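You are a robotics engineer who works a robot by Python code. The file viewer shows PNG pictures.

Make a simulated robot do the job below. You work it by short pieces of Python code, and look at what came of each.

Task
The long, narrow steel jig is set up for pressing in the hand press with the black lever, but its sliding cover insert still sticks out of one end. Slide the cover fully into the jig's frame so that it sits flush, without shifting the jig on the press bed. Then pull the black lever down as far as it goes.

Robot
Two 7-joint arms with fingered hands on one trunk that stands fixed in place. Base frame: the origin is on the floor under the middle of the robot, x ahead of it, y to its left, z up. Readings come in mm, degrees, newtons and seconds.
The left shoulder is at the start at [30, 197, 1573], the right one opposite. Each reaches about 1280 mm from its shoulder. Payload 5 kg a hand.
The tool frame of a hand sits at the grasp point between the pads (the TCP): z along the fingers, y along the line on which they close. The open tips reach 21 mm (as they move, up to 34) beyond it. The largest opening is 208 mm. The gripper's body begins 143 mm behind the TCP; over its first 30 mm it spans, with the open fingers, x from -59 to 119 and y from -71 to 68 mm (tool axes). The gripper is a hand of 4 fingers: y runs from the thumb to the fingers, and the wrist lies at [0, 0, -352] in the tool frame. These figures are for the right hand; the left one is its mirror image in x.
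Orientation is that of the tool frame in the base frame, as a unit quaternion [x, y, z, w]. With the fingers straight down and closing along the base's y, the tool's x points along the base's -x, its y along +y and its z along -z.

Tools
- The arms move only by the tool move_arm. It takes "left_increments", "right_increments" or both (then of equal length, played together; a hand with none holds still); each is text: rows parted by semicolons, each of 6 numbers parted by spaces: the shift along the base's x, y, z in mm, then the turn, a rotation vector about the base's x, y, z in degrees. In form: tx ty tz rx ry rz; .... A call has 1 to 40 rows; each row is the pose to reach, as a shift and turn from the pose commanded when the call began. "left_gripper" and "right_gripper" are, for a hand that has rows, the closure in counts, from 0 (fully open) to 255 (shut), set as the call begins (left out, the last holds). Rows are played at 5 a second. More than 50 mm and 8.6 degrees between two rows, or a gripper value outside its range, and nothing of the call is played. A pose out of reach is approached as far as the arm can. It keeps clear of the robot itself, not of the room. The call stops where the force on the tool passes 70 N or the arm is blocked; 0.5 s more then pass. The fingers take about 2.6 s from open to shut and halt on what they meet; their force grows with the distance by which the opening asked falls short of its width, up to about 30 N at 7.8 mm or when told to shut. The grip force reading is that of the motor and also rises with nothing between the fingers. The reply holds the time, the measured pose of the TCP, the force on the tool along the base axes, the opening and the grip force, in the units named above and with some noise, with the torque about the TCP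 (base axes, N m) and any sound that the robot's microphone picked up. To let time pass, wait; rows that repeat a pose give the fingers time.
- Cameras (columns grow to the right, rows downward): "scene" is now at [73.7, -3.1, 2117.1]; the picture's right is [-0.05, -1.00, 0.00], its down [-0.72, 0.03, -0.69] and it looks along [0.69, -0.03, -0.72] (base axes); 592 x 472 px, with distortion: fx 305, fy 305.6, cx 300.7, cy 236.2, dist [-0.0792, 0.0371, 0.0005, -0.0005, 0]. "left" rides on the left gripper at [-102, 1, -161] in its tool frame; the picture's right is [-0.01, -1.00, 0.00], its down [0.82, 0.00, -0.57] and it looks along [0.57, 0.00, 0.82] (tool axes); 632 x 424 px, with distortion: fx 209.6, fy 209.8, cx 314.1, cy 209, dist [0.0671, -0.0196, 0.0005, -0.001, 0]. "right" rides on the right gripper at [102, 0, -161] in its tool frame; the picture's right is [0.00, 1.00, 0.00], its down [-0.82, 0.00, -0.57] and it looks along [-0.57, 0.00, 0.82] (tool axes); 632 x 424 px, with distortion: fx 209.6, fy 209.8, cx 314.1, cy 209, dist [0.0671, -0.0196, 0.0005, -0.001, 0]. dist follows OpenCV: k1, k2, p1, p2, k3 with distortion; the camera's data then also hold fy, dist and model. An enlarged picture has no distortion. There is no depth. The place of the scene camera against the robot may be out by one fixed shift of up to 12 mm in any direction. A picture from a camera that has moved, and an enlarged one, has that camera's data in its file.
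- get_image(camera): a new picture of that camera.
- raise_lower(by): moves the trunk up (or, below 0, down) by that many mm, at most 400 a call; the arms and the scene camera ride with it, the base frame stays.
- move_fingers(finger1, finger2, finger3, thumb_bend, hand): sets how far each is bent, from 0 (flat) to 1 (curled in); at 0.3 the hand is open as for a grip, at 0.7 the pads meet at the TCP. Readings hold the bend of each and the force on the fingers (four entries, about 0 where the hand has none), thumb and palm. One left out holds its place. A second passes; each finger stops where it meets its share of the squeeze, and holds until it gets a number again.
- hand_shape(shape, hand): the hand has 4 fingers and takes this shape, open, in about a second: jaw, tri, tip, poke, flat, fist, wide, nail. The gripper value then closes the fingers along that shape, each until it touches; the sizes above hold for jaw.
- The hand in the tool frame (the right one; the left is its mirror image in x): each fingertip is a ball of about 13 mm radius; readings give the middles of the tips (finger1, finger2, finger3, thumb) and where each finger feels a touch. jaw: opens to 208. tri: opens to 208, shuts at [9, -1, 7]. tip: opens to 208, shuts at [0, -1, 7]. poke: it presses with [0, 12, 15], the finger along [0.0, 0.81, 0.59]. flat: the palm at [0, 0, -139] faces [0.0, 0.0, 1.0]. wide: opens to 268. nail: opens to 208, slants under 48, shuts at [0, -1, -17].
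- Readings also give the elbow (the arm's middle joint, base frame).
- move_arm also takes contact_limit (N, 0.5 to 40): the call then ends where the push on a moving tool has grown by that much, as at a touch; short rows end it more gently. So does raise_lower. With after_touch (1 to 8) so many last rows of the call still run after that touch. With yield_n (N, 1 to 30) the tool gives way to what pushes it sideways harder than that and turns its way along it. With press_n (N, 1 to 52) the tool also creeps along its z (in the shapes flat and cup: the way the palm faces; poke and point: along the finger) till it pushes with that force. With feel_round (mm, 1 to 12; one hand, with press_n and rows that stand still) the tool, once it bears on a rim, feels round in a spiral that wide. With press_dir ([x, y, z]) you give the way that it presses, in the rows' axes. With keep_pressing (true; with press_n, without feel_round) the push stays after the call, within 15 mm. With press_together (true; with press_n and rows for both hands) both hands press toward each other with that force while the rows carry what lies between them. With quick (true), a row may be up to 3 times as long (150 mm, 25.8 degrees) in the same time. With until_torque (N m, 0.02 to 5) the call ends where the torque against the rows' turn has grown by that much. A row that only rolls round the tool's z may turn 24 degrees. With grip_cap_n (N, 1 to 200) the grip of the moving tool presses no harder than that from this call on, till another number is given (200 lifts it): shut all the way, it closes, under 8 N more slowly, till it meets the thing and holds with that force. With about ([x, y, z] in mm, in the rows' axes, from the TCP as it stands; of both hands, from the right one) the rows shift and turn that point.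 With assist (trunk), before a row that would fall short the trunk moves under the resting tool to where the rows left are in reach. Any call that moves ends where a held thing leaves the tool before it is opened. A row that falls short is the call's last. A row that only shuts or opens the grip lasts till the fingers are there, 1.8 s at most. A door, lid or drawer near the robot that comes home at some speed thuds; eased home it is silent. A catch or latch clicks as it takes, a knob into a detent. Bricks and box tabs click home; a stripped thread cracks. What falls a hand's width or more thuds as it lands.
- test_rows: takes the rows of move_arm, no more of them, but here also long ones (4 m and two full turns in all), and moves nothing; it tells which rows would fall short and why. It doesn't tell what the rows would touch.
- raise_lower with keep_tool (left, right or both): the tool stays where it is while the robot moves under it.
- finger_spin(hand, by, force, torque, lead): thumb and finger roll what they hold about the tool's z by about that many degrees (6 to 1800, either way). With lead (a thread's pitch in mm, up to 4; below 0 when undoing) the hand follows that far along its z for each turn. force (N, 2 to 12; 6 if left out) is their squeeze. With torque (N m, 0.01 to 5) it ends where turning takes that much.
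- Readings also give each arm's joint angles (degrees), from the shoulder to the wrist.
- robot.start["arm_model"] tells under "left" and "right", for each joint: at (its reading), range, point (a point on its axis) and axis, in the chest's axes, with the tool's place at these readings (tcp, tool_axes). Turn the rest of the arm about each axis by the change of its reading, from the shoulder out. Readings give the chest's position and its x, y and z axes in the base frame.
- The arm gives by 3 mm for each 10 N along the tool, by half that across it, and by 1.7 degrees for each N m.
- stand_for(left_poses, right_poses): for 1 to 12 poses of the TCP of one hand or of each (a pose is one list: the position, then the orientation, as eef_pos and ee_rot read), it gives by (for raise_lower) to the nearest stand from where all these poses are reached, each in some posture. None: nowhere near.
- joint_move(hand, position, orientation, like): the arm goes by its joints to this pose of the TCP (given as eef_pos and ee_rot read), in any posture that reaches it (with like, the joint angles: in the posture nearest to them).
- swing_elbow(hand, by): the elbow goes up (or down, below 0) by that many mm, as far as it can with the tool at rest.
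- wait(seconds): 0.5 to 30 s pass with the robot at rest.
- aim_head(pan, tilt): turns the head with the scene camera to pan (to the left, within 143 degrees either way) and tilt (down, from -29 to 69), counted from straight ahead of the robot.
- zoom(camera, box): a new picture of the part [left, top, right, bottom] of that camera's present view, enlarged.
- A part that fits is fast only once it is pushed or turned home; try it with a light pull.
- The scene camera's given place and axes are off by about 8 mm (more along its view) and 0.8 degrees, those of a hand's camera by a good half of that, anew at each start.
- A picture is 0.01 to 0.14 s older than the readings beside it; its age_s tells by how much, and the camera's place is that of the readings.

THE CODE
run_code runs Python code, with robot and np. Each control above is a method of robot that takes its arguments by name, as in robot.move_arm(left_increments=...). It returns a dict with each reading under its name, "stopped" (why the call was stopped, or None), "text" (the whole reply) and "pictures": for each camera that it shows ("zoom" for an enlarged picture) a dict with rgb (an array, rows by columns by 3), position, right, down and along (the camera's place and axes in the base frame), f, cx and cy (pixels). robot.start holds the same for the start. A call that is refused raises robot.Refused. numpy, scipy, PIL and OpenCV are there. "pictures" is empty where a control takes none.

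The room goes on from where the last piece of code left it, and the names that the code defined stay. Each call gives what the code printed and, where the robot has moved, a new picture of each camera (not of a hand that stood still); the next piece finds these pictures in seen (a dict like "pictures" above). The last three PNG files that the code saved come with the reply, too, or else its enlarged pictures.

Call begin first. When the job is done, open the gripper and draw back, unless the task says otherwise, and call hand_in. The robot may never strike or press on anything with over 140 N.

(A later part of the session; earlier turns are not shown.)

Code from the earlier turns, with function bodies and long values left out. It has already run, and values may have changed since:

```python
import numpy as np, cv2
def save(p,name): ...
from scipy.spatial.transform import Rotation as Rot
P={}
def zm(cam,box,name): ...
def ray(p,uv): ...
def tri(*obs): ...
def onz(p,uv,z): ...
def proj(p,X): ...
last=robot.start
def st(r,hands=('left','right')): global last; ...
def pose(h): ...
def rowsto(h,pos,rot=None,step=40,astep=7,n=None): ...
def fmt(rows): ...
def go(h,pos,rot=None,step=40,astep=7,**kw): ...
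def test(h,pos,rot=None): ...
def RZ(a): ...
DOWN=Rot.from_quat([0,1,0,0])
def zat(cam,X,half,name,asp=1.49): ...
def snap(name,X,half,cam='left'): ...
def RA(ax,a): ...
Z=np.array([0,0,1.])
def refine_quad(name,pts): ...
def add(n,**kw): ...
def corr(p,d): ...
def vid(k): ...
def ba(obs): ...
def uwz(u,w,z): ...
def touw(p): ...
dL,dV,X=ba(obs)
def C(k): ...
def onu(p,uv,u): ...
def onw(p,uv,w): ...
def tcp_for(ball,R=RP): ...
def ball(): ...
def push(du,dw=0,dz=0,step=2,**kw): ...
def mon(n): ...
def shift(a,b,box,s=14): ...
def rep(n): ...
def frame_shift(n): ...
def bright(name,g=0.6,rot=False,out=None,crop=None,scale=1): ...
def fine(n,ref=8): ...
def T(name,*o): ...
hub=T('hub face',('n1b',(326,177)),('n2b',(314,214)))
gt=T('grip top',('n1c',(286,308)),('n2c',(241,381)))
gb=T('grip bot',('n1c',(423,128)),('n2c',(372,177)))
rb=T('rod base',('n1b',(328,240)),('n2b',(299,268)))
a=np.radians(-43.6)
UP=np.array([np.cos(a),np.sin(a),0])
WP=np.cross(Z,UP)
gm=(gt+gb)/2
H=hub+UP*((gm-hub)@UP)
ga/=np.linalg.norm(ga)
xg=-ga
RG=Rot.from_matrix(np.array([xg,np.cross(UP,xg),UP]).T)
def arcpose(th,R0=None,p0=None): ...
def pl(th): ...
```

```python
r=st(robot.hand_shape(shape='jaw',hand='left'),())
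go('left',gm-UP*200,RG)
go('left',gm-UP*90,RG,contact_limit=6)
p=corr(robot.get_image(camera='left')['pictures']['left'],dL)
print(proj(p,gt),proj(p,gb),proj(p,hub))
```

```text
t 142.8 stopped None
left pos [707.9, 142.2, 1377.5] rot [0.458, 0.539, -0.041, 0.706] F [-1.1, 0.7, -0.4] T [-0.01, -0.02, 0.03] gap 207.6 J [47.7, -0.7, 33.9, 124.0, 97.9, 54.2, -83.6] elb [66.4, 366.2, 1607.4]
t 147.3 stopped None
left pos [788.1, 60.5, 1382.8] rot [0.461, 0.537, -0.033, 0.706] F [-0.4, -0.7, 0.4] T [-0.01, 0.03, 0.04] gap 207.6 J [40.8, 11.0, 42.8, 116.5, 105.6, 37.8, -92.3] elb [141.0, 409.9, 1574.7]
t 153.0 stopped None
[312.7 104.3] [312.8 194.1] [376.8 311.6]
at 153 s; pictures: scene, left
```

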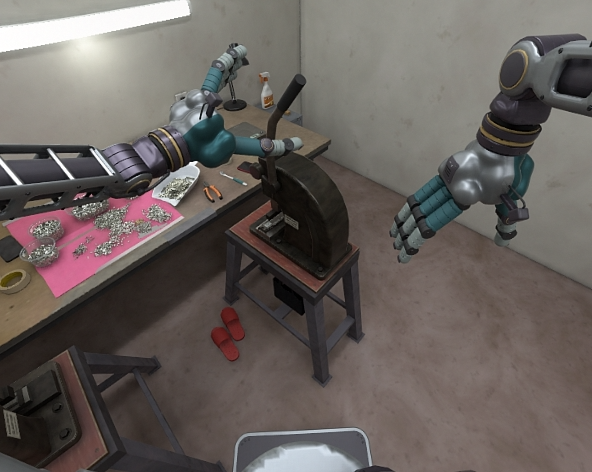

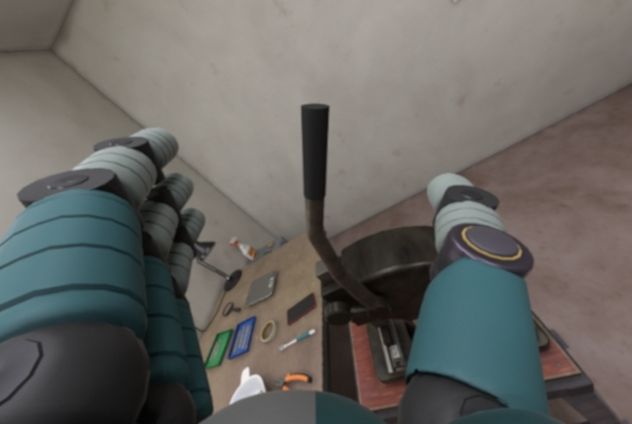

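```python
zat('left',gm,60,'n3c')
go('left',gm-UP*2,RG,contact_limit=6)
def arcrows(th,n):
    p0,R0=pose('left');rows=[]
    for i in range(n):
        t=th*(i+1)/n;Rr=RA(UP,t)
        rows.append(np.r_[H+Rr.apply(p0-H)-p0,UP*t])
    return rows
print(robot.test_rows(left_increments=fmt(arcrows(120,24)))['text'])
print(robot.test_rows(left_increments=fmt(arcrows(-100,20)))['text'])
```

```text
left pos [853.0, -1.0, 1381.2] rot [0.458, 0.538, -0.039, 0.707] F [0.3, -0.2, 0.6] T [-0.03, 0.05, 0.04] gap 207.6 J [32.6, 21.6, 44.4, 108.5, 110.9, 28.1, -100.0] elb [221.7, 426.6, 1537.0]
t 157.1 stopped None
left hand would fall short: row 15, 16, 17, 18, 19, 20, 21, 22, 23, 24 (row 15: joint 5, 7 at its end (1 is at the shoulder); short by 22.0 mm and 4.0 degrees; another posture of the arm reaches the last pose; with assist the robot looks for a place from which the rows are in reach)
left fingertips at the last pose, as now bent (base frame): [[667.0, -207.0, 789.0], [677.0, -197.0, 824.0], [687.0, -187.0, 858.0], [826.0, -38.0, 732.0]]
left hand would fall short: row 16, 17, 18, 19, 20 (row 16: the arm is stretched; short by 7.0 mm and 1.0 degrees; no clear posture reaches the last pose from here; it does with the tool turned by [6.0, 7.0, 29.0] degrees about the base axes; with assist the robot looks for a place from which the rows are in reach)
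left fingertips at the last pose, as now bent (base frame): [[1231.0, 385.0, 983.0], [1209.0, 361.0, 967.0], [1186.0, 337.0, 950.0], [1133.0, 284.0, 1177.0]]
at 157 s; pictures: scene, left, n3c.png
```

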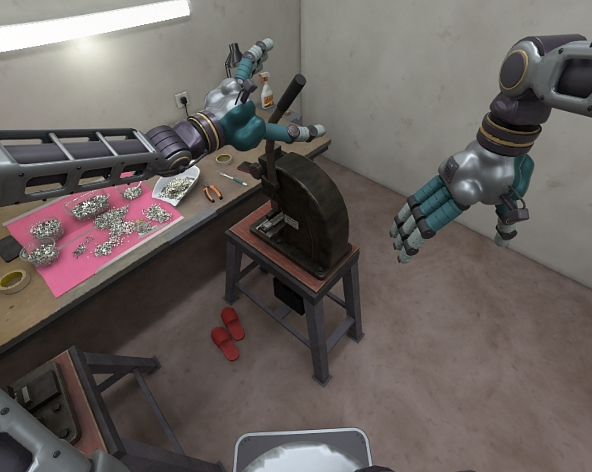

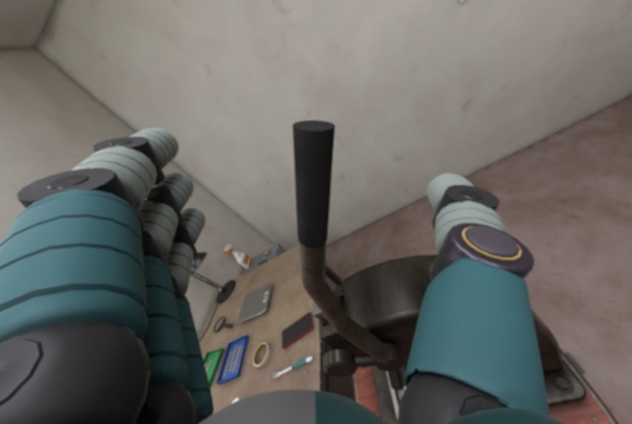

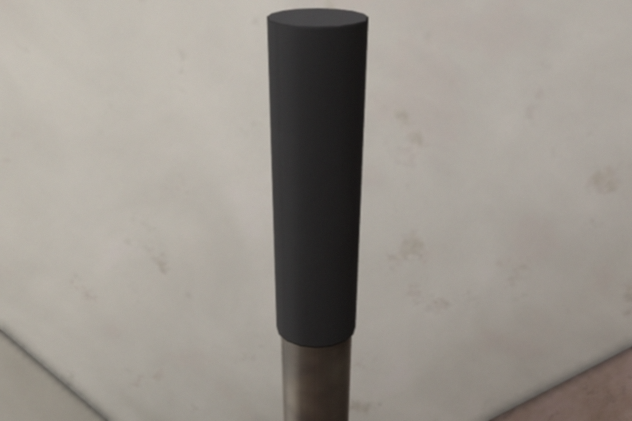

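```python
def info(r,h='left'):
    st(r,())
    p=np.array(r[h+'_eef_pos']);d=p-H;ang=np.degrees(np.arctan2(-d@WP,d[2]));d0=gm-H;a0=np.degrees(np.arctan2(-d0@WP,d0[2]))
    rad=d-UP*(d@UP);Rr=np.linalg.norm(rad);rad/=Rr;tan=np.cross(UP,rad);F=np.array(r[h+'_contact_force'])
    print('  theta %.1f R %.1f u %.1f | F tan %.1f rad %.1f ax %.1f'%(ang-a0,Rr,d@UP,F@tan,F@rad,F@UP),'T',r[h+'_wrist_torque'],'gap',r[h+'_finger_gap'],'fing',r[h+'_finger forces'],'J',r[h+'_joint angles'])
    for l in r['text'].split('\n'):
        if 'sound' in l or 'heard' in l or 'touch' in l: print('  ',l)
    return ang-a0,F@tan
r=robot.move_arm(left_increments=fmt([np.zeros(6)]*8),left_gripper=255,grip_cap_n=15);info(r)
r=robot.wait(seconds=1);info(r);print(r['left_fingertips'])
r=robot.move_arm(left_increments=fmt(arcrows(2,5)),contact_limit=8);info(r)
r=robot.wait(seconds=0.6);info(r)
```

```text
t 164.0 stopped None
  theta -0.0 R 359.7 u -1.7 | F tan -0.7 rad -0.1 ax -1.0 T [-0.02, 0.0, 0.02] gap 29.1 fing [0.6, 0.5, 0.4, 0.1, 1.3, 0.0] J [32.6, 21.6, 44.4, 108.6, 111.1, 28.1, -100.2]
   left_touch: [[-37.1, 14.1, 6.3], [0.6, 13.5, 7.0], [36.8, 13.3, 7.4], [0.3, -17.1, 5.6]]
t 165.0 stopped None
  theta -0.1 R 359.9 u -1.2 | F tan -1.3 rad 0.1 ax 0.5 T [0.01, -0.03, 0.04] gap 27.4 fing [4.3, 4.2, 4.2, 0.1, 12.3, 0.1] J [32.6, 21.7, 44.4, 108.5, 111.0, 28.1, -100.1]
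   left_touch: [[-36.2, 12.9, 6.4], [-0.3, 13.5, 7.6], [37.4, 14.2, 7.5], [0.2, -16.8, 5.2]]
[[-37.4, 24.1, 7.9], [-0.4, 23.4, 7.6], [36.9, 23.5, 7.7], [0.6, -29.4, 5.1]]
t 166.4 stopped None
  theta 1.6 R 360.3 u -2.5 | F tan -4.7 rad -1.9 ax 0.4 T [-0.06, -0.03, 0.07] gap 26.7 fing [5.1, 5.0, 4.5, 0.1, 11.2, 0.0] J [31.6, 20.8, 43.6, 110.0, 113.9, 28.3, -104.2]
   left_touch: [[-37.2, 13.6, 7.8], [-0.3, 13.8, 7.4], [37.3, 14.0, 7.0], [0.4, -16.5, 5.5]]
t 167.0 stopped None
  theta 1.6 R 360.4 u -2.4 | F tan -3.6 rad -1.3 ax 0.5 T [-0.08, -0.01, 0.04] gap 26.7 fing [5.2, 4.9, 4.6, 0.0, 11.3, 0.1] J [31.6, 20.8, 43.7, 110.0, 113.8, 28.4, -104.1]
   left_touch: [[-36.9, 14.5, 7.4], [0.0, 14.3, 7.0], [37.4, 14.0, 7.2], [-0.2, -17.1, 5.2]]
at 167 s; pictures: scene, left
```

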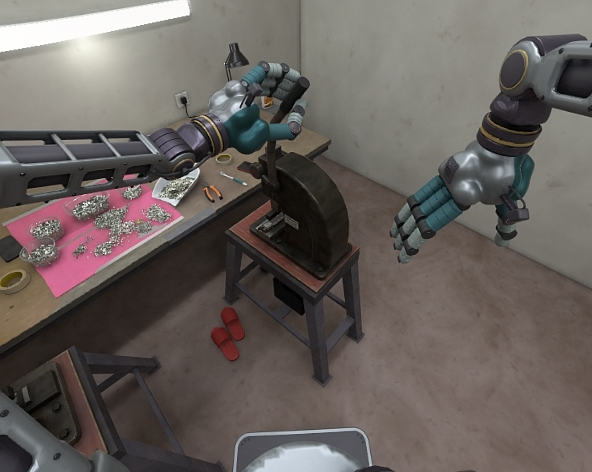

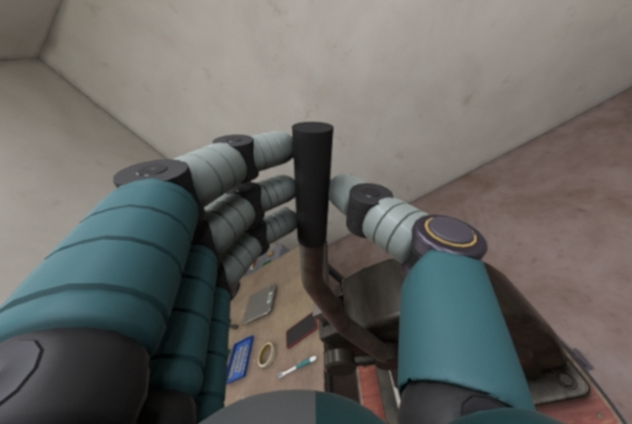

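```python
zm('scene',[236,200,306,256],'k0')
r=robot.move_arm(left_increments=fmt(arcrows(8,8)),contact_limit=12);info(r)
r=robot.wait(seconds=0.6);info(r)
zm('scene',[236,200,306,256],'k1')
print('die',shift('k0','k1',(250,105,320,180)),'bolt',shift('k0','k1',(335,325,395,385)))
```

```text
t 169.5 stopped None
  theta 9.4 R 360.3 u -1.9 | F tan -4.4 rad 0.5 ax -0.3 T [-0.07, -0.09, 0.1] gap 27.2 fing [5.2, 5.3, 5.1, 0.1, 11.3, 0.1] J [26.7, 19.0, 39.9, 115.9, 124.8, 31.6, -121.8]
   left_touch: [[-36.9, 14.5, 6.4], [0.0, 13.3, 6.5], [36.9, 13.7, 7.3], [-0.1, -17.1, 4.8]]
t 170.1 stopped None
  theta 9.5 R 360.4 u -1.9 | F tan -3.6 rad 0.7 ax -0.6 T [-0.04, -0.04, 0.07] gap 27.2 fing [5.0, 5.1, 5.0, 0.0, 11.7, 0.0] J [26.7, 19.0, 39.9, 115.9, 124.7, 31.6, -121.7]
   left_touch: [[-37.2, 13.3, 7.2], [-1.0, 13.9, 6.8], [37.1, 13.6, 6.2], [0.3, -16.9, 5.1]]
die (-3.13, 2.96, 0.87) bolt (-0.19, 0.15, 0.96)
at 170 s; pictures: scene, left, k0.png, k1.png
```

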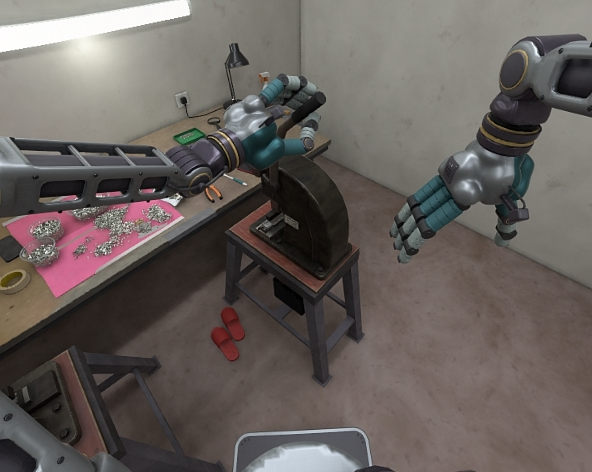

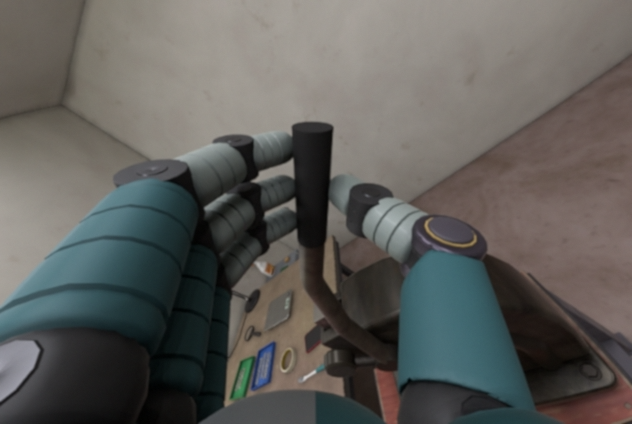

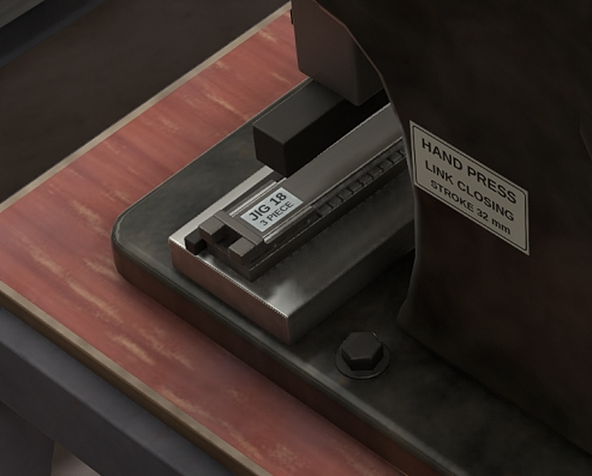

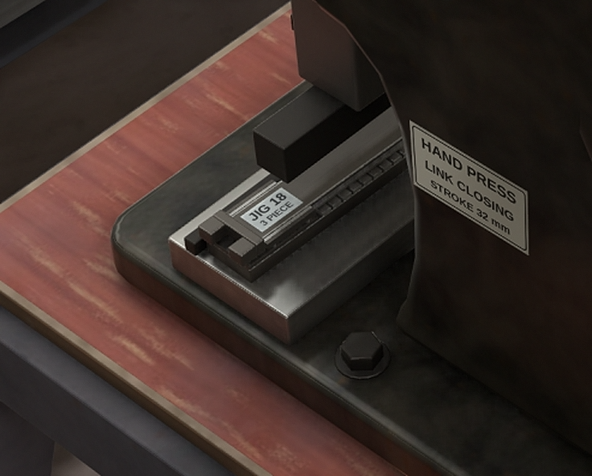

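```python
r=robot.move_arm(left_increments=fmt(arcrows(-1.5,3)),contact_limit=15);info(r)
r=robot.wait(seconds=0.6);info(r)
print(robot.test_rows(left_increments=fmt(arcrows(100,25)))['text'])
```

```text
t 171.2 stopped None
  theta 8.2 R 359.6 u -1.1 | F tan -3.6 rad -0.1 ax -2.0 T [-0.12, 0.02, 0.03] gap 26.9 fing [5.9, 5.0, 4.3, 0.0, 12.2, 0.0] J [27.3, 19.1, 40.3, 114.9, 123.2, 30.8, -119.1]
   left_touch: [[-36.9, 14.1, 6.7], [0.3, 14.0, 7.1], [36.4, 14.4, 7.1], [-0.2, -16.9, 4.5]]
t 171.8 stopped None
  theta 8.2 R 359.6 u -1.1 | F tan -3.8 rad 0.7 ax -1.0 T [-0.06, 0.07, 0.02] gap 26.9 fing [6.0, 5.2, 4.4, 0.1, 12.1, 0.0] J [27.2, 19.1, 40.3, 114.9, 123.4, 30.9, -119.1]
   left_touch: [[-36.5, 14.0, 7.4], [-0.2, 13.6, 7.4], [37.3, 13.3, 7.1], [0.1, -16.8, 5.0]]
left hand would fall short: row 17, 18, 19, 20, 21, 22, 23, 24, 25 (row 17: joint 5, 7 at its end (1 is at the shoulder); short by 27.0 mm and 4.0 degrees; another posture of the arm reaches the last pose; with assist the robot looks for a place from which the rows are in reach)
left fingertips at the last pose, as now bent (base frame): [[690.0, -184.0, 818.0], [704.0, -169.0, 849.0], [718.0, -154.0, 879.0], [732.0, -135.0, 818.0]]
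at 172 s; pictures: scene, left
```

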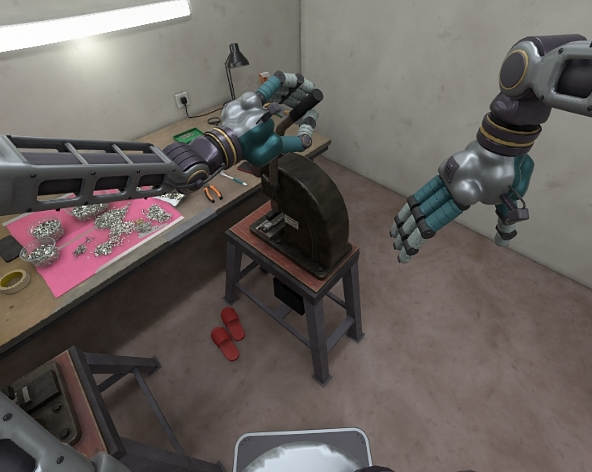

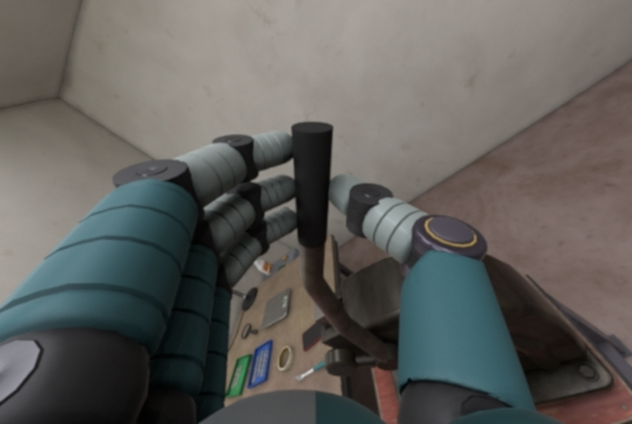

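```python
r=robot.move_arm(left_increments=fmt(arcrows(-8.2,10)),contact_limit=15);info(r)
r=robot.wait(seconds=0.6);info(r)
r=robot.move_arm(left_increments=fmt([np.zeros(6)]*8),left_gripper=0);info(r)
r=robot.wait(seconds=1);info(r)
go('left',gm-UP*120,RG,contact_limit=8)
# forward model
AM=robot.start['arm_model']['left']
def fk(J,r=None):
    r=r or last
    Tm=np.eye(4);pts=[]
    for a,p,ax,j in zip(AM['at'],AM['point'],AM['axis'],J):
        pts.append((Tm@np.r_[p,1])[:3])
        Rm=RA(ax,j-a).as_matrix();M=np.eye(4);M[:3,:3]=Rm;M[:3,3]=np.array(p)-Rm@np.array(p);Tm=Tm@M
    A=np.array(r['chest axes']).T;c=np.array(r['chest position'])
    pos=c+A@(Tm@np.r_[AM['tcp'],1])[:3];R=A@Tm[:3,:3]@np.array(AM['tool_axes']).T
    return pos,Rot.from_matrix(R),[c+A@p for p in pts]
J=last['left_joint angles'];p,R,pts=fk(J);print(p,R.as_quat().round(3).tolist(),last['left_eef_pos'],last['left_ee_rot'])
J2=np.array(J)+[0,0,0,0,-180,-2*J[5],180];p,R,_=fk(J2);print(J2,p,R.as_quat().round(3).tolist())
```

```text
t 174.4 stopped None
  theta 0.2 R 359.2 u -1.8 | F tan -4.3 rad 1.0 ax 2.1 T [0.0, 0.01, 0.01] gap 27.0 fing [5.8, 5.2, 4.8, 0.0, 11.8, 0.0] J [32.4, 21.4, 44.2, 108.6, 110.9, 27.8, -100.0]
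   left_touch: [[-36.7, 14.4, 7.3], [-0.6, 14.1, 6.9], [36.7, 14.9, 6.2], [-1.0, -17.0, 5.2]]
t 175.0 stopped None
  theta 0.2 R 359.2 u -1.8 | F tan -3.8 rad -0.0 ax 3.3 T [-0.04, 0.03, 0.06] gap 27.0 fing [5.8, 5.3, 4.8, 0.0, 11.6, 0.0] J [32.3, 21.4, 44.1, 108.7, 111.3, 27.9, -100.3]
   left_touch: [[-37.0, 14.2, 6.7], [-0.3, 14.0, 7.8], [36.4, 14.4, 6.9], [0.1, -16.7, 4.5]]
t 180.2 stopped None
  theta 0.3 R 359.5 u -2.0 | F tan 0.0 rad 0.8 ax -0.4 T [0.02, -0.01, 0.01] gap 207.8 fing [0.0, 0.0, 0.0, 0.0, 0.0, 0.1] J [32.4, 21.5, 44.2, 108.5, 110.7, 27.9, -99.8]
t 181.2 stopped None
  theta 0.3 R 359.5 u -2.0 | F tan 0.0 rad -0.1 ax -0.6 T [-0.01, 0.03, 0.01] gap 207.8 fing [0.1, 0.0, 0.1, 0.0, 0.1, 0.1] J [32.4, 21.5, 44.2, 108.5, 110.7, 27.9, -99.8]
left pos [765.2, 82.3, 1381.4] rot [0.456, 0.54, -0.039, 0.707] F [-0.1, 0.1, 0.7] T [0.03, 0.02, 0.07] gap 207.8 J [43.5, 7.5, 41.2, 119.1, 103.7, 42.4, -89.3] elb [114.8, 401.5, 1589.2]
t 186.3 stopped None
[ 758.3   81.5 1386. ] [0.457, 0.538, -0.037, 0.707] [765.2, 82.3, 1381.4] [0.456, 0.54, -0.039, 0.707]
[ 43.5   7.5  41.2 119.1 -76.3 -42.4  90.7] [ 758.2   81.4 1385.9] [0.457, 0.538, -0.037, 0.707]
at 186 s; pictures: scene, left
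```

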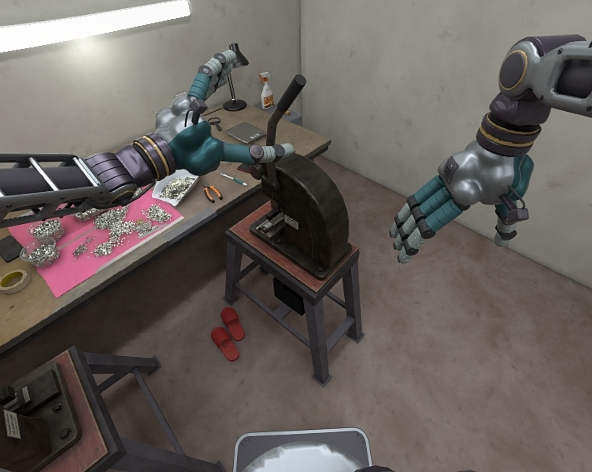

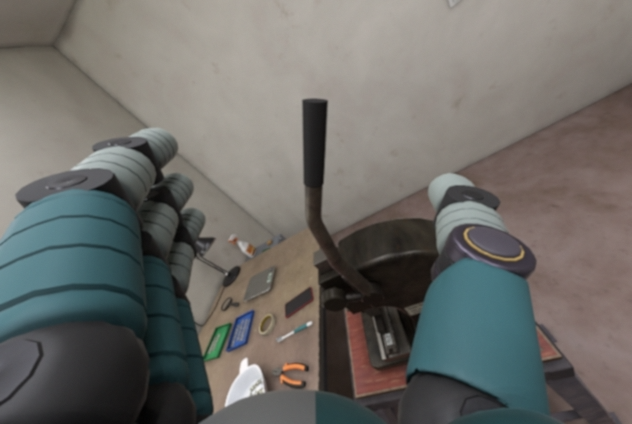

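```python
Ja=np.array([58,2,38,112,100,14,-88.]);Jb=Ja+[0,0,0,0,-180,-28,180]
def path(J0,J1):
    for s in np.linspace(0,1,6):
        p,R,pts=fk(np.array(J0)+(np.array(J1)-J0)*s);print('  ',p,touw(p),'z',R.apply([0,0,1]).round(2).tolist(),'d to grip %.0f'%np.linalg.norm(p-gm),'wrist',pts[5])
path(J,Ja);print();path(Ja,Jb)
```

```text
[ 758.3   81.5 1386. ] [ 478.6  593.8 1386. ] z [0.73, -0.69, 0.0] d to grip 127 wrist [ 502.2  323.3 1384.7]
   [ 784.7  147.9 1363.3] [ 450.3  659.5 1363.3] z [0.81, -0.59, -0.08] d to grip 166 wrist [ 500.5  354.  1391.1]
   [ 803.2  219.9 1342.7] [ 412.4  723.4 1342.7] z [0.87, -0.47, -0.16] d to grip 231 wrist [ 496.7  384.4 1397.9]
   [ 812.7  296.4 1324.6] [ 365.   784.2 1324.6] z [0.91, -0.34, -0.23] d to grip 307 wrist [ 490.7  414.4 1405.2]
   [ 812.6  375.9 1309.5] [ 308.8  840.4 1309.5] z [0.94, -0.19, -0.29] d to grip 387 wrist [ 482.8  443.8 1413. ]
   [ 802.6  456.9 1298. ] [ 244.4  890.6 1298. ] z [0.94, -0.04, -0.35] d to grip 470 wrist [ 473.   472.2 1421.3]

   [ 802.6  456.9 1298. ] [ 244.4  890.6 1298. ] z [0.94, -0.04, -0.35] d to grip 470 wrist [ 473.   472.2 1421.3]
   [ 781.7  473.7 1251.8] [ 217.8  887.7 1251.8] z [0.88, 0.0, -0.48] d to grip 499 wrist [ 473.   472.2 1421.3]
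   [ 774.3  511.  1243. ] [ 186.2  908.8 1243. ] z [0.86, 0.11, -0.51] d to grip 538 wrist [ 473.   472.1 1421.2]
   [ 784.2  530.7 1267.1] [ 179.2  929.8 1267.1] z [0.88, 0.17, -0.44] d to grip 550 wrist [ 473.   472.1 1421.2]
   [ 800.   510.2 1296.3] [ 204.9  926.5 1296.3] z [0.93, 0.11, -0.35] d to grip 523 wrist [ 472.9  472.1 1421.1]
   [ 802.5  456.9 1298. ] [ 244.4  890.5 1298. ] z [0.94, -0.04, -0.35] d to grip 470 wrist [ 472.9  472.1 1421.1]
at 186 s; pictures: none, as the robot has not moved
```

```python
p,R,_=fk(Ja)
r=st(robot.joint_move(hand='left',position=[float(x) for x in p],orientation=[float(x) for x in R.as_quat()],like=[float(x) for x in Ja]),('left',))
p,R,_=fk(Jb)
r=st(robot.joint_move(hand='left',position=[float(x) for x in p],orientation=[float(x) for x in R.as_quat()],like=[float(x) for x in Jb]),('left',))
J=r['left_joint angles']
if J[5]<0:
    J2=np.array([43.5,7.5,41.2,119.1,-76.3,-42.4,90.7]);path(J,J2)
    pp=gm-UP*130
    r=st(robot.joint_move(hand='left',position=[float(x) for x in pp],orientation=[float(x) for x in RG.as_quat()],like=[float(x) for x in J2]),('left',))
```

```text
left pos [801.5, 457.4, 1297.5] rot [0.363, 0.737, 0.228, 0.523] F [-0.5, -0.4, -0.6] T [0.01, 0.04, 0.05] gap 207.8 J [47.5, 0.6, 26.7, 112.8, 99.8, 15.2, -87.2] elb [73.8, 380.5, 1601.5]
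t 188.0 stopped None
left pos [802.0, 459.6, 1298.5] rot [0.362, 0.738, 0.231, 0.521] F [0.7, -0.8, 0.7] T [0.03, 0.0, 0.01] gap 207.8 J [39.9, 0.5, 19.3, 112.8, -79.9, -14.7, 92.7] elb [73.4, 378.0, 1603.3]
t 194.1 stopped None
   [ 795.4  456.6 1303.1] [ 239.5  885.3 1303.1] z [0.94, -0.04, -0.35] d to grip 469 wrist [ 465.4  469.8 1425.5]
   [ 807.8  374.2 1310.4] [ 306.6  835.8 1310.4] z [0.94, -0.19, -0.3] d to grip 386 wrist [ 478.1  440.6 1415.2]
   [ 809.6  293.9 1322.4] [ 364.6  780.3 1322.4] z [0.91, -0.33, -0.24] d to grip 305 wrist [ 488.1  411.2 1405.8]
   [ 801.4  217.5 1339.2] [ 412.9  720.5 1339.2] z [0.87, -0.47, -0.17] d to grip 230 wrist [ 495.4  381.8 1397.5]
   [ 784.   146.4 1360.5] [ 450.9  657.9 1360.5] z [0.81, -0.59, -0.09] d to grip 166 wrist [ 500.   352.6 1390.4]
   [ 758.2   82.1 1385.9] [ 478.1  594.2 1385.9] z [0.73, -0.69, 0.0] d to grip 128 wrist [ 502.1  323.8 1384.5]
left pos [759.4, 87.7, 1382.1] rot [0.458, 0.538, -0.037, 0.706] F [0.8, -0.5, -0.1] T [0.01, -0.02, -0.02] gap 207.8 J [42.6, 6.4, 39.2, 119.7, -76.9, -43.7, 91.4] elb [111.0, 398.9, 1589.7]
t 196.1 stopped None
at 196 s; pictures: scene, left
```

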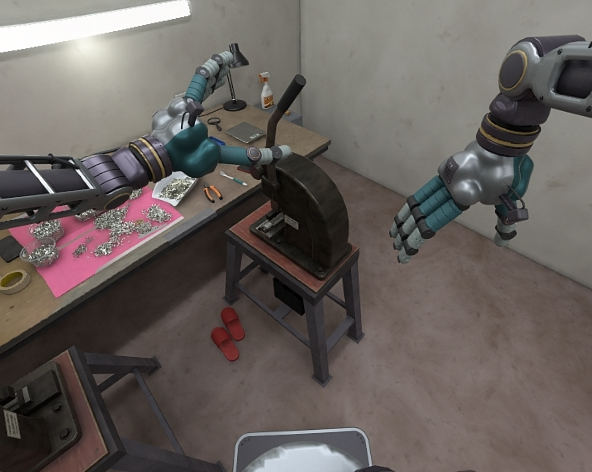

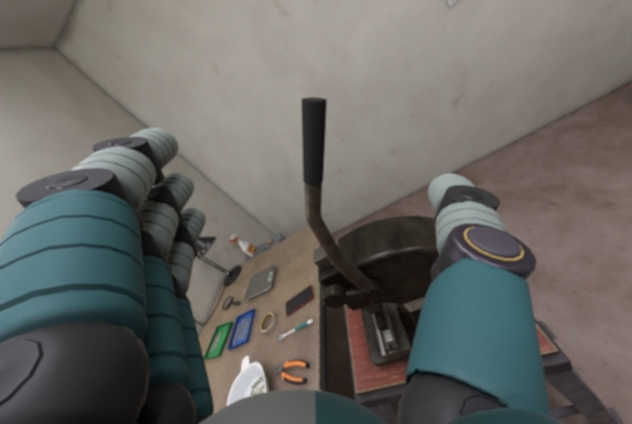

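```python
go('right',[420,-560,1300],DOWN)
go('left',gm-UP*1,RG,contact_limit=6)
print(robot.test_rows(left_increments=fmt(arcrows(120,24)))['text'])
```

```text
right pos [421.7, -558.9, 1305.3] rot [-0.001, 1.0, -0.003, 0.001] F [0.2, -0.8, 0.2] T [-0.02, 0.03, 0.0] gap 207.8 J [4.3, -6.4, -16.6, 86.9, -20.6, 91.4, -113.0] elb [18.2, -373.7, 1607.4]
t 198.6 stopped None
left pos [853.2, -2.0, 1384.4] rot [0.46, 0.538, -0.039, 0.705] F [0.6, -0.5, -0.2] T [-0.04, -0.02, 0.0] gap 207.8 J [30.1, 20.7, 41.2, 108.0, -70.3, -28.9, 82.3] elb [216.8, 414.3, 1545.3]
t 204.3 stopped None
every row is in reach
left fingertips at the last pose, as now bent (base frame): [[667.0, -209.0, 784.0], [677.0, -199.0, 818.0], [687.0, -189.0, 852.0], [826.0, -39.0, 727.0]]
at 204 s; pictures: scene, right, left
```

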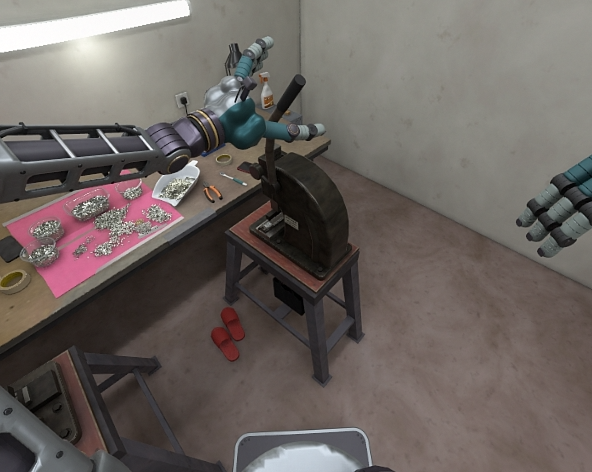

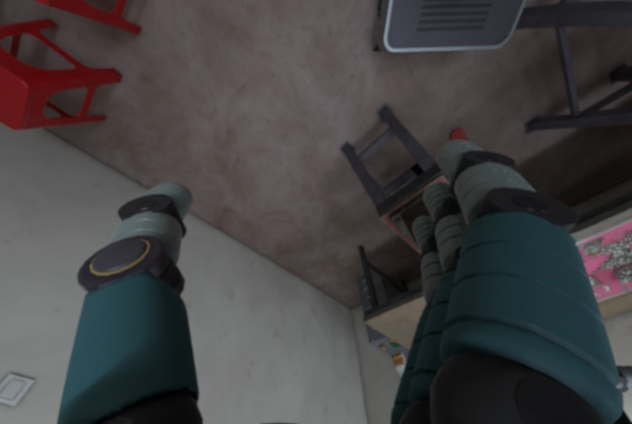

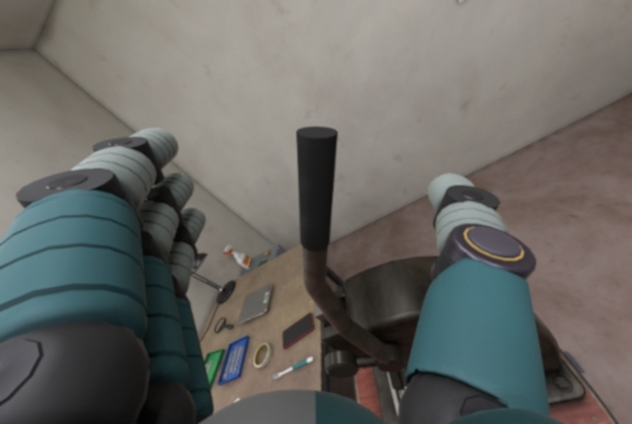

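```python
go('left',gm-UP*1,RG)
r=robot.move_arm(left_increments=fmt([np.zeros(6)]*8),left_gripper=255,grip_cap_n=28);info(r)
r=robot.wait(seconds=1.5);info(r)
zm('scene',[236,200,306,256],'k0')
for i in range(2):
    r=robot.move_arm(left_increments=fmt(arcrows(20,10)),contact_limit=14);info(r)
    stp=r['stopped']
    r=robot.wait(seconds=0.6);info(r)
    if stp: break
zm('scene',[236,200,306,256],'k2')
```

```text
left pos [853.0, -0.4, 1381.5] rot [0.46, 0.536, -0.037, 0.707] F [-0.2, 0.2, -1.7] T [-0.04, -0.1, 0.05] gap 207.8 J [30.1, 20.9, 40.9, 108.5, -69.0, -29.6, 80.4] elb [218.2, 418.0, 1540.0]
t 204.9 stopped None
t 211.8 stopped None
  theta -0.1 R 360.0 u -1.9 | F tan 0.2 rad -0.3 ax -0.3 T [0.03, 0.03, 0.03] gap 30.0 fing [0.1, 0.4, 0.3, 0.0, 0.8, 0.0] J [30.1, 20.9, 40.9, 108.6, -68.9, -29.6, 80.3]
   left_touch: [-, [-0.2, 14.1, 7.2], -, [-0.4, -17.1, 4.6]]
t 213.3 stopped None
  theta -0.1 R 359.7 u -2.4 | F tan 0.9 rad 0.4 ax 1.0 T [0.01, 0.0, -0.01] gap 28.5 fing [6.9, 8.8, 7.6, 0.0, 24.7, 0.0] J [30.1, 21.0, 40.9, 108.4, -69.1, -29.5, 80.5]
   left_touch: [[-37.2, 13.3, 5.7], [0.0, 13.3, 6.9], [36.9, 12.5, 6.0], [-0.2, -16.7, 4.9]]
t 218.7 stopped None
  theta 20.1 R 358.5 u -1.2 | F tan -4.5 rad 3.9 ax 4.8 T [0.05, -0.08, 0.08] gap 28.2 fing [8.1, 10.1, 9.5, 0.0, 21.8, 0.0] J [18.9, 18.5, 33.8, 123.0, -43.6, -37.2, 36.8]
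   left_touch: [[-36.8, 15.3, 7.7], [0.0, 14.8, 6.9], [37.1, 14.1, 7.5], [0.1, -16.5, 5.2]]
t 219.3 stopped None
  theta 20.2 R 358.5 u -1.2 | F tan -4.2 rad 4.5 ax 3.7 T [0.0, -0.13, 0.08] gap 28.2 fing [7.9, 10.1, 9.5, 0.0, 21.9, 0.0] J [18.9, 18.5, 33.8, 123.0, -43.5, -37.2, 36.8]
   left_touch: [[-36.8, 14.0, 6.9], [0.4, 14.1, 6.7], [37.3, 13.7, 7.0], [0.0, -15.8, 4.9]]
t 224.8 stopped None
  theta 40.1 R 359.6 u -0.6 | F tan -3.3 rad 3.4 ax 2.6 T [-0.05, -0.09, -0.02] gap 28.2 fing [8.3, 10.1, 9.6, 0.0, 22.8, 0.1] J [7.1, 24.6, 25.8, 133.2, -28.6, -50.4, -0.6]
   left_touch: [[-37.2, 15.1, 5.4], [-0.5, 13.8, 7.3], [36.1, 14.3, 6.7], [0.0, -16.1, 5.2]]
t 225.4 stopped None
  theta 40.1 R 359.6 u -0.6 | F tan -4.0 rad 4.7 ax 2.9 T [-0.03, -0.09, 0.02] gap 28.2 fing [8.2, 10.0, 9.7, 0.0, 22.8, 0.0] J [7.1, 24.6, 25.8, 133.2, -28.6, -50.3, -0.6]
   left_touch: [[-37.2, 14.8, 5.2], [-0.1, 14.0, 7.1], [37.9, 14.1, 7.3], [0.3, -16.3, 5.0]]
at 225 s; pictures: scene, left, k0.png, k2.png
```

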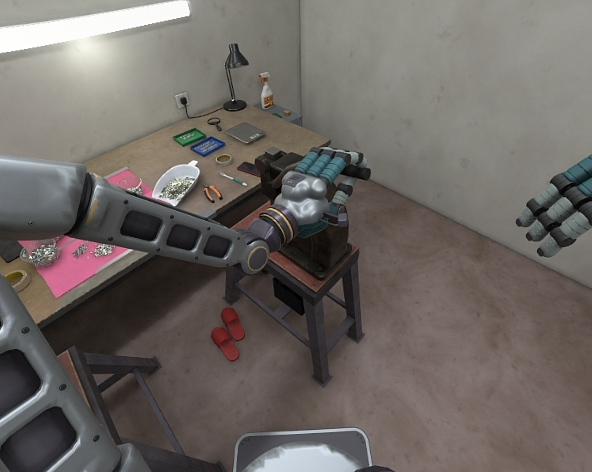

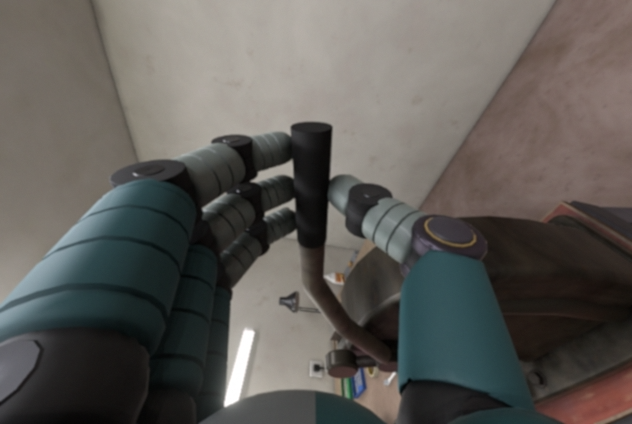

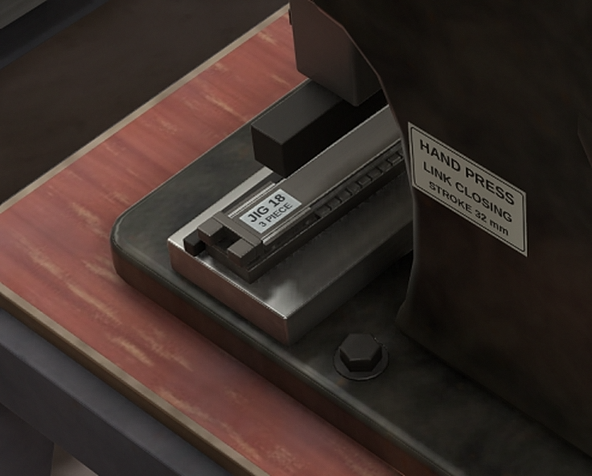

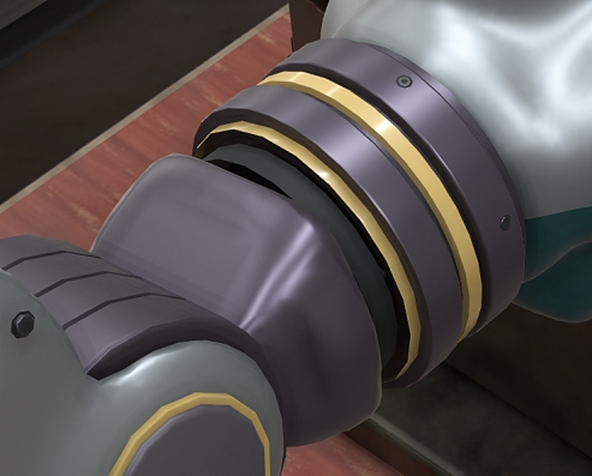

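```python
def arc(th,n,dr=0,du=0,**kw):
    rows=arcrows(th,n);p0,_=pose('left');d=p0-H;rad=d-UP*(d@UP);rad/=np.linalg.norm(rad)
    for i,row in enumerate(rows):
        s=(i+1)/n;row[:3]+=RA(UP,th*s).apply(rad)*dr*s+UP*du*s
    r=robot.move_arm(left_increments=fmt(rows),**kw);info(r);stp=r['stopped']
    r=robot.wait(seconds=0.6);t,f=info(r)
    return t,f,stp
for i in range(4):
    t,f,stp=arc(10,8,dr=0.6 if i==0 else 0,du=0.5 if i==0 else 0,contact_limit=10)
    if stp or f<-9: break
zm('scene',[236,200,306,256],'k3')
```

```text
t 228.3 stopped None
  theta 49.9 R 360.7 u -0.4 | F tan -4.7 rad 2.3 ax -0.7 T [0.04, -0.12, 0.0] gap 28.1 fing [7.8, 10.1, 10.5, 0.0, 23.5, 0.0] J [2.6, 31.0, 21.7, 136.2, -25.6, -59.0, -16.3]
   left_touch: [[-36.2, 13.9, 5.3], [-0.1, 14.5, 7.2], [37.0, 13.8, 6.9], [-0.3, -16.2, 5.0]]
t 228.9 stopped None
  theta 49.9 R 360.7 u -0.4 | F tan -4.7 rad 1.6 ax -1.0 T [0.06, -0.12, -0.03] gap 28.1 fing [7.7, 10.1, 10.4, 0.0, 23.6, 0.0] J [2.6, 31.0, 21.7, 136.2, -25.7, -58.8, -16.2]
   left_touch: [[-36.8, 13.8, 6.3], [-0.8, 13.1, 6.8], [36.7, 13.6, 7.2], [0.0, -15.2, 5.2]]
t 231.9 stopped None
  theta 59.8 R 360.6 u -1.0 | F tan -3.8 rad 0.5 ax 0.9 T [0.03, -0.04, -0.02] gap 28.5 fing [8.2, 9.9, 10.0, 0.0, 24.2, 0.0] J [-0.7, 38.3, 17.2, 137.2, -26.1, -66.7, -29.8]
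   left_touch: [[-36.9, 14.9, 6.1], [-0.3, 13.7, 7.2], [36.3, 13.8, 5.8], [0.1, -16.7, 4.9]]
t 232.5 stopped None
  theta 59.8 R 360.6 u -1.0 | F tan -4.7 rad 1.6 ax 0.5 T [-0.01, -0.03, -0.03] gap 28.5 fing [8.2, 9.8, 10.3, 0.0, 24.0, 0.0] J [-0.7, 38.3, 17.2, 137.2, -26.0, -66.6, -29.7]
   left_touch: [[-37.1, 15.5, 6.4], [-0.5, 14.1, 7.0], [36.9, 13.5, 5.8], [-0.7, -16.1, 6.2]]
t 235.4 stopped None
  theta 69.1 R 360.4 u -1.1 | F tan -13.6 rad 0.7 ax 2.3 T [-0.09, 0.05, -0.1] gap 28.5 fing [10.0, 11.0, 11.6, 0.1, 19.9, 0.0] J [-2.7, 46.6, 12.5, 136.3, -28.7, -74.5, -41.4]
   left_touch: [[-37.8, 16.0, 6.1], [-0.3, 16.0, 7.4], [37.2, 14.6, 5.7], [0.1, -16.5, 4.2]]
   heard: thud
t 236.1 stopped None
  theta 69.0 R 360.5 u -1.0 | F tan -13.4 rad 0.6 ax 1.6 T [-0.1, -0.04, -0.09] gap 28.5 fing [9.7, 11.1, 11.6, 0.0, 19.9, 0.0] J [-2.7, 46.5, 12.5, 136.3, -28.7, -74.5, -41.3]
   left_touch: [[-36.9, 15.9, 5.8], [0.5, 15.4, 7.0], [36.7, 15.1, 5.8], [0.3, -16.1, 4.6]]
at 236 s; pictures: scene, left, k3.png
```

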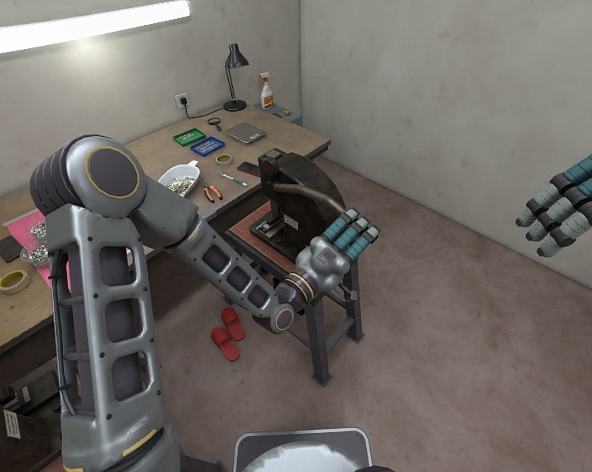

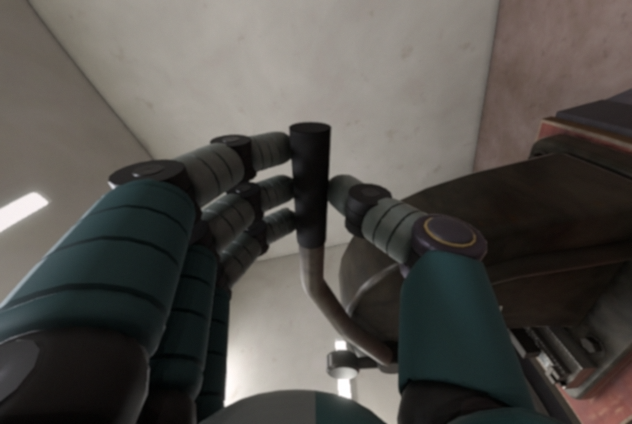

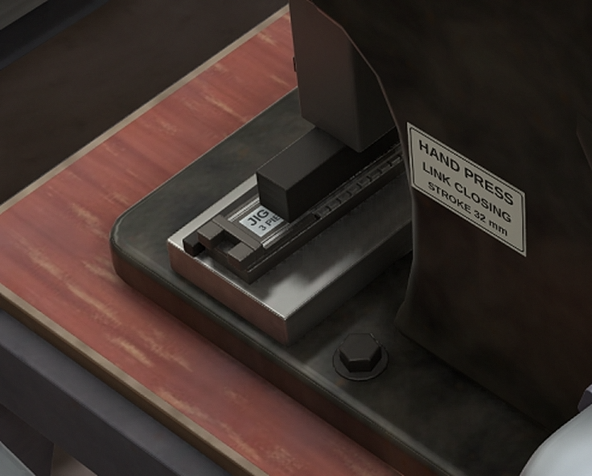

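```python
zm('scene',[262,165,362,245],'e0')
for i in range(4):
    t,f,stp=arc(0.5,2,contact_limit=12)
    zm('scene',[262,165,362,245],'e%d'%(i+1))
    print('   rod',shift('e0','e%d'%(i+1),(300,130,400,230)),'sign',shift('e0','e%d'%(i+1),(120,290,230,390)))
    if f<-27: break
zm('scene',[236,200,306,256],'k4')
print('die',shift('k3','k4',(255,130,350,215)),'bolt',shift('k3','k4',(335,325,395,385)))
```

```text
t 236.8 stopped None
  theta 69.6 R 359.8 u 0.0 | F tan -16.3 rad -0.6 ax 0.1 T [-0.2, 0.01, -0.13] gap 28.5 fing [10.1, 11.8, 11.6, 0.0, 18.3, 0.0] J [-2.8, 46.8, 12.3, 136.1, -29.0, -74.6, -41.8]
   left_touch: [[-36.7, 16.4, 7.0], [0.0, 15.8, 6.5], [37.0, 14.9, 6.1], [1.0, -14.2, 4.4]]
t 237.4 stopped None
  theta 69.6 R 359.8 u 0.0 | F tan -17.3 rad -1.1 ax -0.2 T [-0.2, 0.03, -0.14] gap 28.9 fing [10.2, 11.7, 11.6, 0.0, 18.4, 0.1] J [-2.7, 46.8, 12.2, 136.1, -29.0, -74.6, -41.8]
   left_touch: [[-36.9, 16.3, 7.1], [0.5, 16.4, 7.7], [37.1, 15.5, 5.8], [-0.3, -14.7, 3.1]]
   rod (0.8, 1.07, 1.0) sign (0.44, -0.24, 0.96)
t 238.2 stopped None
  theta 69.8 R 359.5 u -1.1 | F tan -20.8 rad -2.0 ax -2.3 T [-0.34, -0.05, -0.03] gap 28.4 fing [11.9, 12.7, 11.0, 0.1, 18.3, 0.0] J [-2.9, 47.2, 12.2, 136.1, -28.7, -75.1, -42.3]
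   left_touch: [[-36.8, 16.7, 7.1], [-0.1, 17.6, 6.7], [36.6, 16.5, 7.0], [-0.1, -14.2, 3.9]]
t 238.8 stopped None
  theta 69.9 R 359.5 u -1.1 | F tan -20.6 rad -1.5 ax -1.3 T [-0.32, -0.05, -0.1] gap 28.0 fing [11.6, 12.6, 11.3, 0.0, 18.5, 0.1] J [-2.9, 47.3, 12.2, 136.1, -28.6, -75.3, -42.3]
   left_touch: [[-36.5, 16.6, 6.6], [0.3, 17.1, 7.3], [36.7, 15.9, 7.4], [0.6, -14.1, 3.7]]
   rod (1.39, 1.86, 1.0) sign (0.82, 0.1, 0.99)
t 239.4 stopped None
  theta 70.1 R 359.6 u -0.3 | F tan -23.5 rad -3.2 ax -1.5 T [-0.44, -0.05, -0.13] gap 28.1 fing [12.6, 13.0, 11.6, 0.0, 17.5, 0.1] J [-2.9, 47.6, 12.0, 136.0, -29.0, -75.7, -42.6]
   left_touch: [[-37.2, 17.9, 7.3], [-0.3, 16.9, 7.7], [37.8, 16.5, 6.8], [0.7, -14.1, 4.7]]
t 240.1 stopped None
  theta 70.1 R 359.6 u -0.3 | F tan -23.4 rad -2.7 ax -0.2 T [-0.39, -0.02, -0.11] gap 28.1 fing [12.5, 13.0, 11.6, 0.0, 17.6, 0.0] J [-2.9, 47.6, 12.0, 136.0, -29.0, -75.7, -42.5]
   left_touch: [[-37.1, 18.2, 6.7], [-0.5, 16.9, 7.3], [37.2, 16.2, 6.9], [0.9, -14.1, 3.6]]
   rod (2.16, 2.9, 1.0) sign (0.8, 0.13, 0.99)
t 240.8 stopped None
  theta 70.4 R 359.9 u -0.4 | F tan -27.6 rad -2.5 ax -0.5 T [-0.44, -0.1, -0.1] gap 27.6 fing [13.2, 13.8, 12.2, 0.0, 15.9, 0.1] J [-2.9, 48.0, 11.8, 135.8, -29.3, -76.0, -43.0]
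   left_touch: [[-38.0, 18.9, 7.7], [-0.2, 17.8, 7.2], [36.4, 16.6, 7.2], [-0.5, -12.9, 4.0]]
t 241.4 stopped None
  theta 70.4 R 359.8 u -0.4 | F tan -26.6 rad -2.2 ax -2.0 T [-0.43, -0.06, -0.1] gap 27.5 fing [13.2, 13.8, 12.1, 0.0, 16.0, 0.1] J [-2.9, 48.0, 11.8, 135.8, -29.3, -76.0, -43.0]
   left_touch: [[-37.1, 18.8, 6.9], [0.1, 18.3, 7.3], [36.4, 16.8, 7.0], [-0.1, -13.4, 3.9]]
   rod (2.39, 3.82, 0.99) sign (0.86, 0.1, 0.99)
die (1.2, 0.44, 0.98) bolt (1.04, 0.06, 0.98)
at 241 s; pictures: scene, left, e3.png, e4.png, k4.png
```

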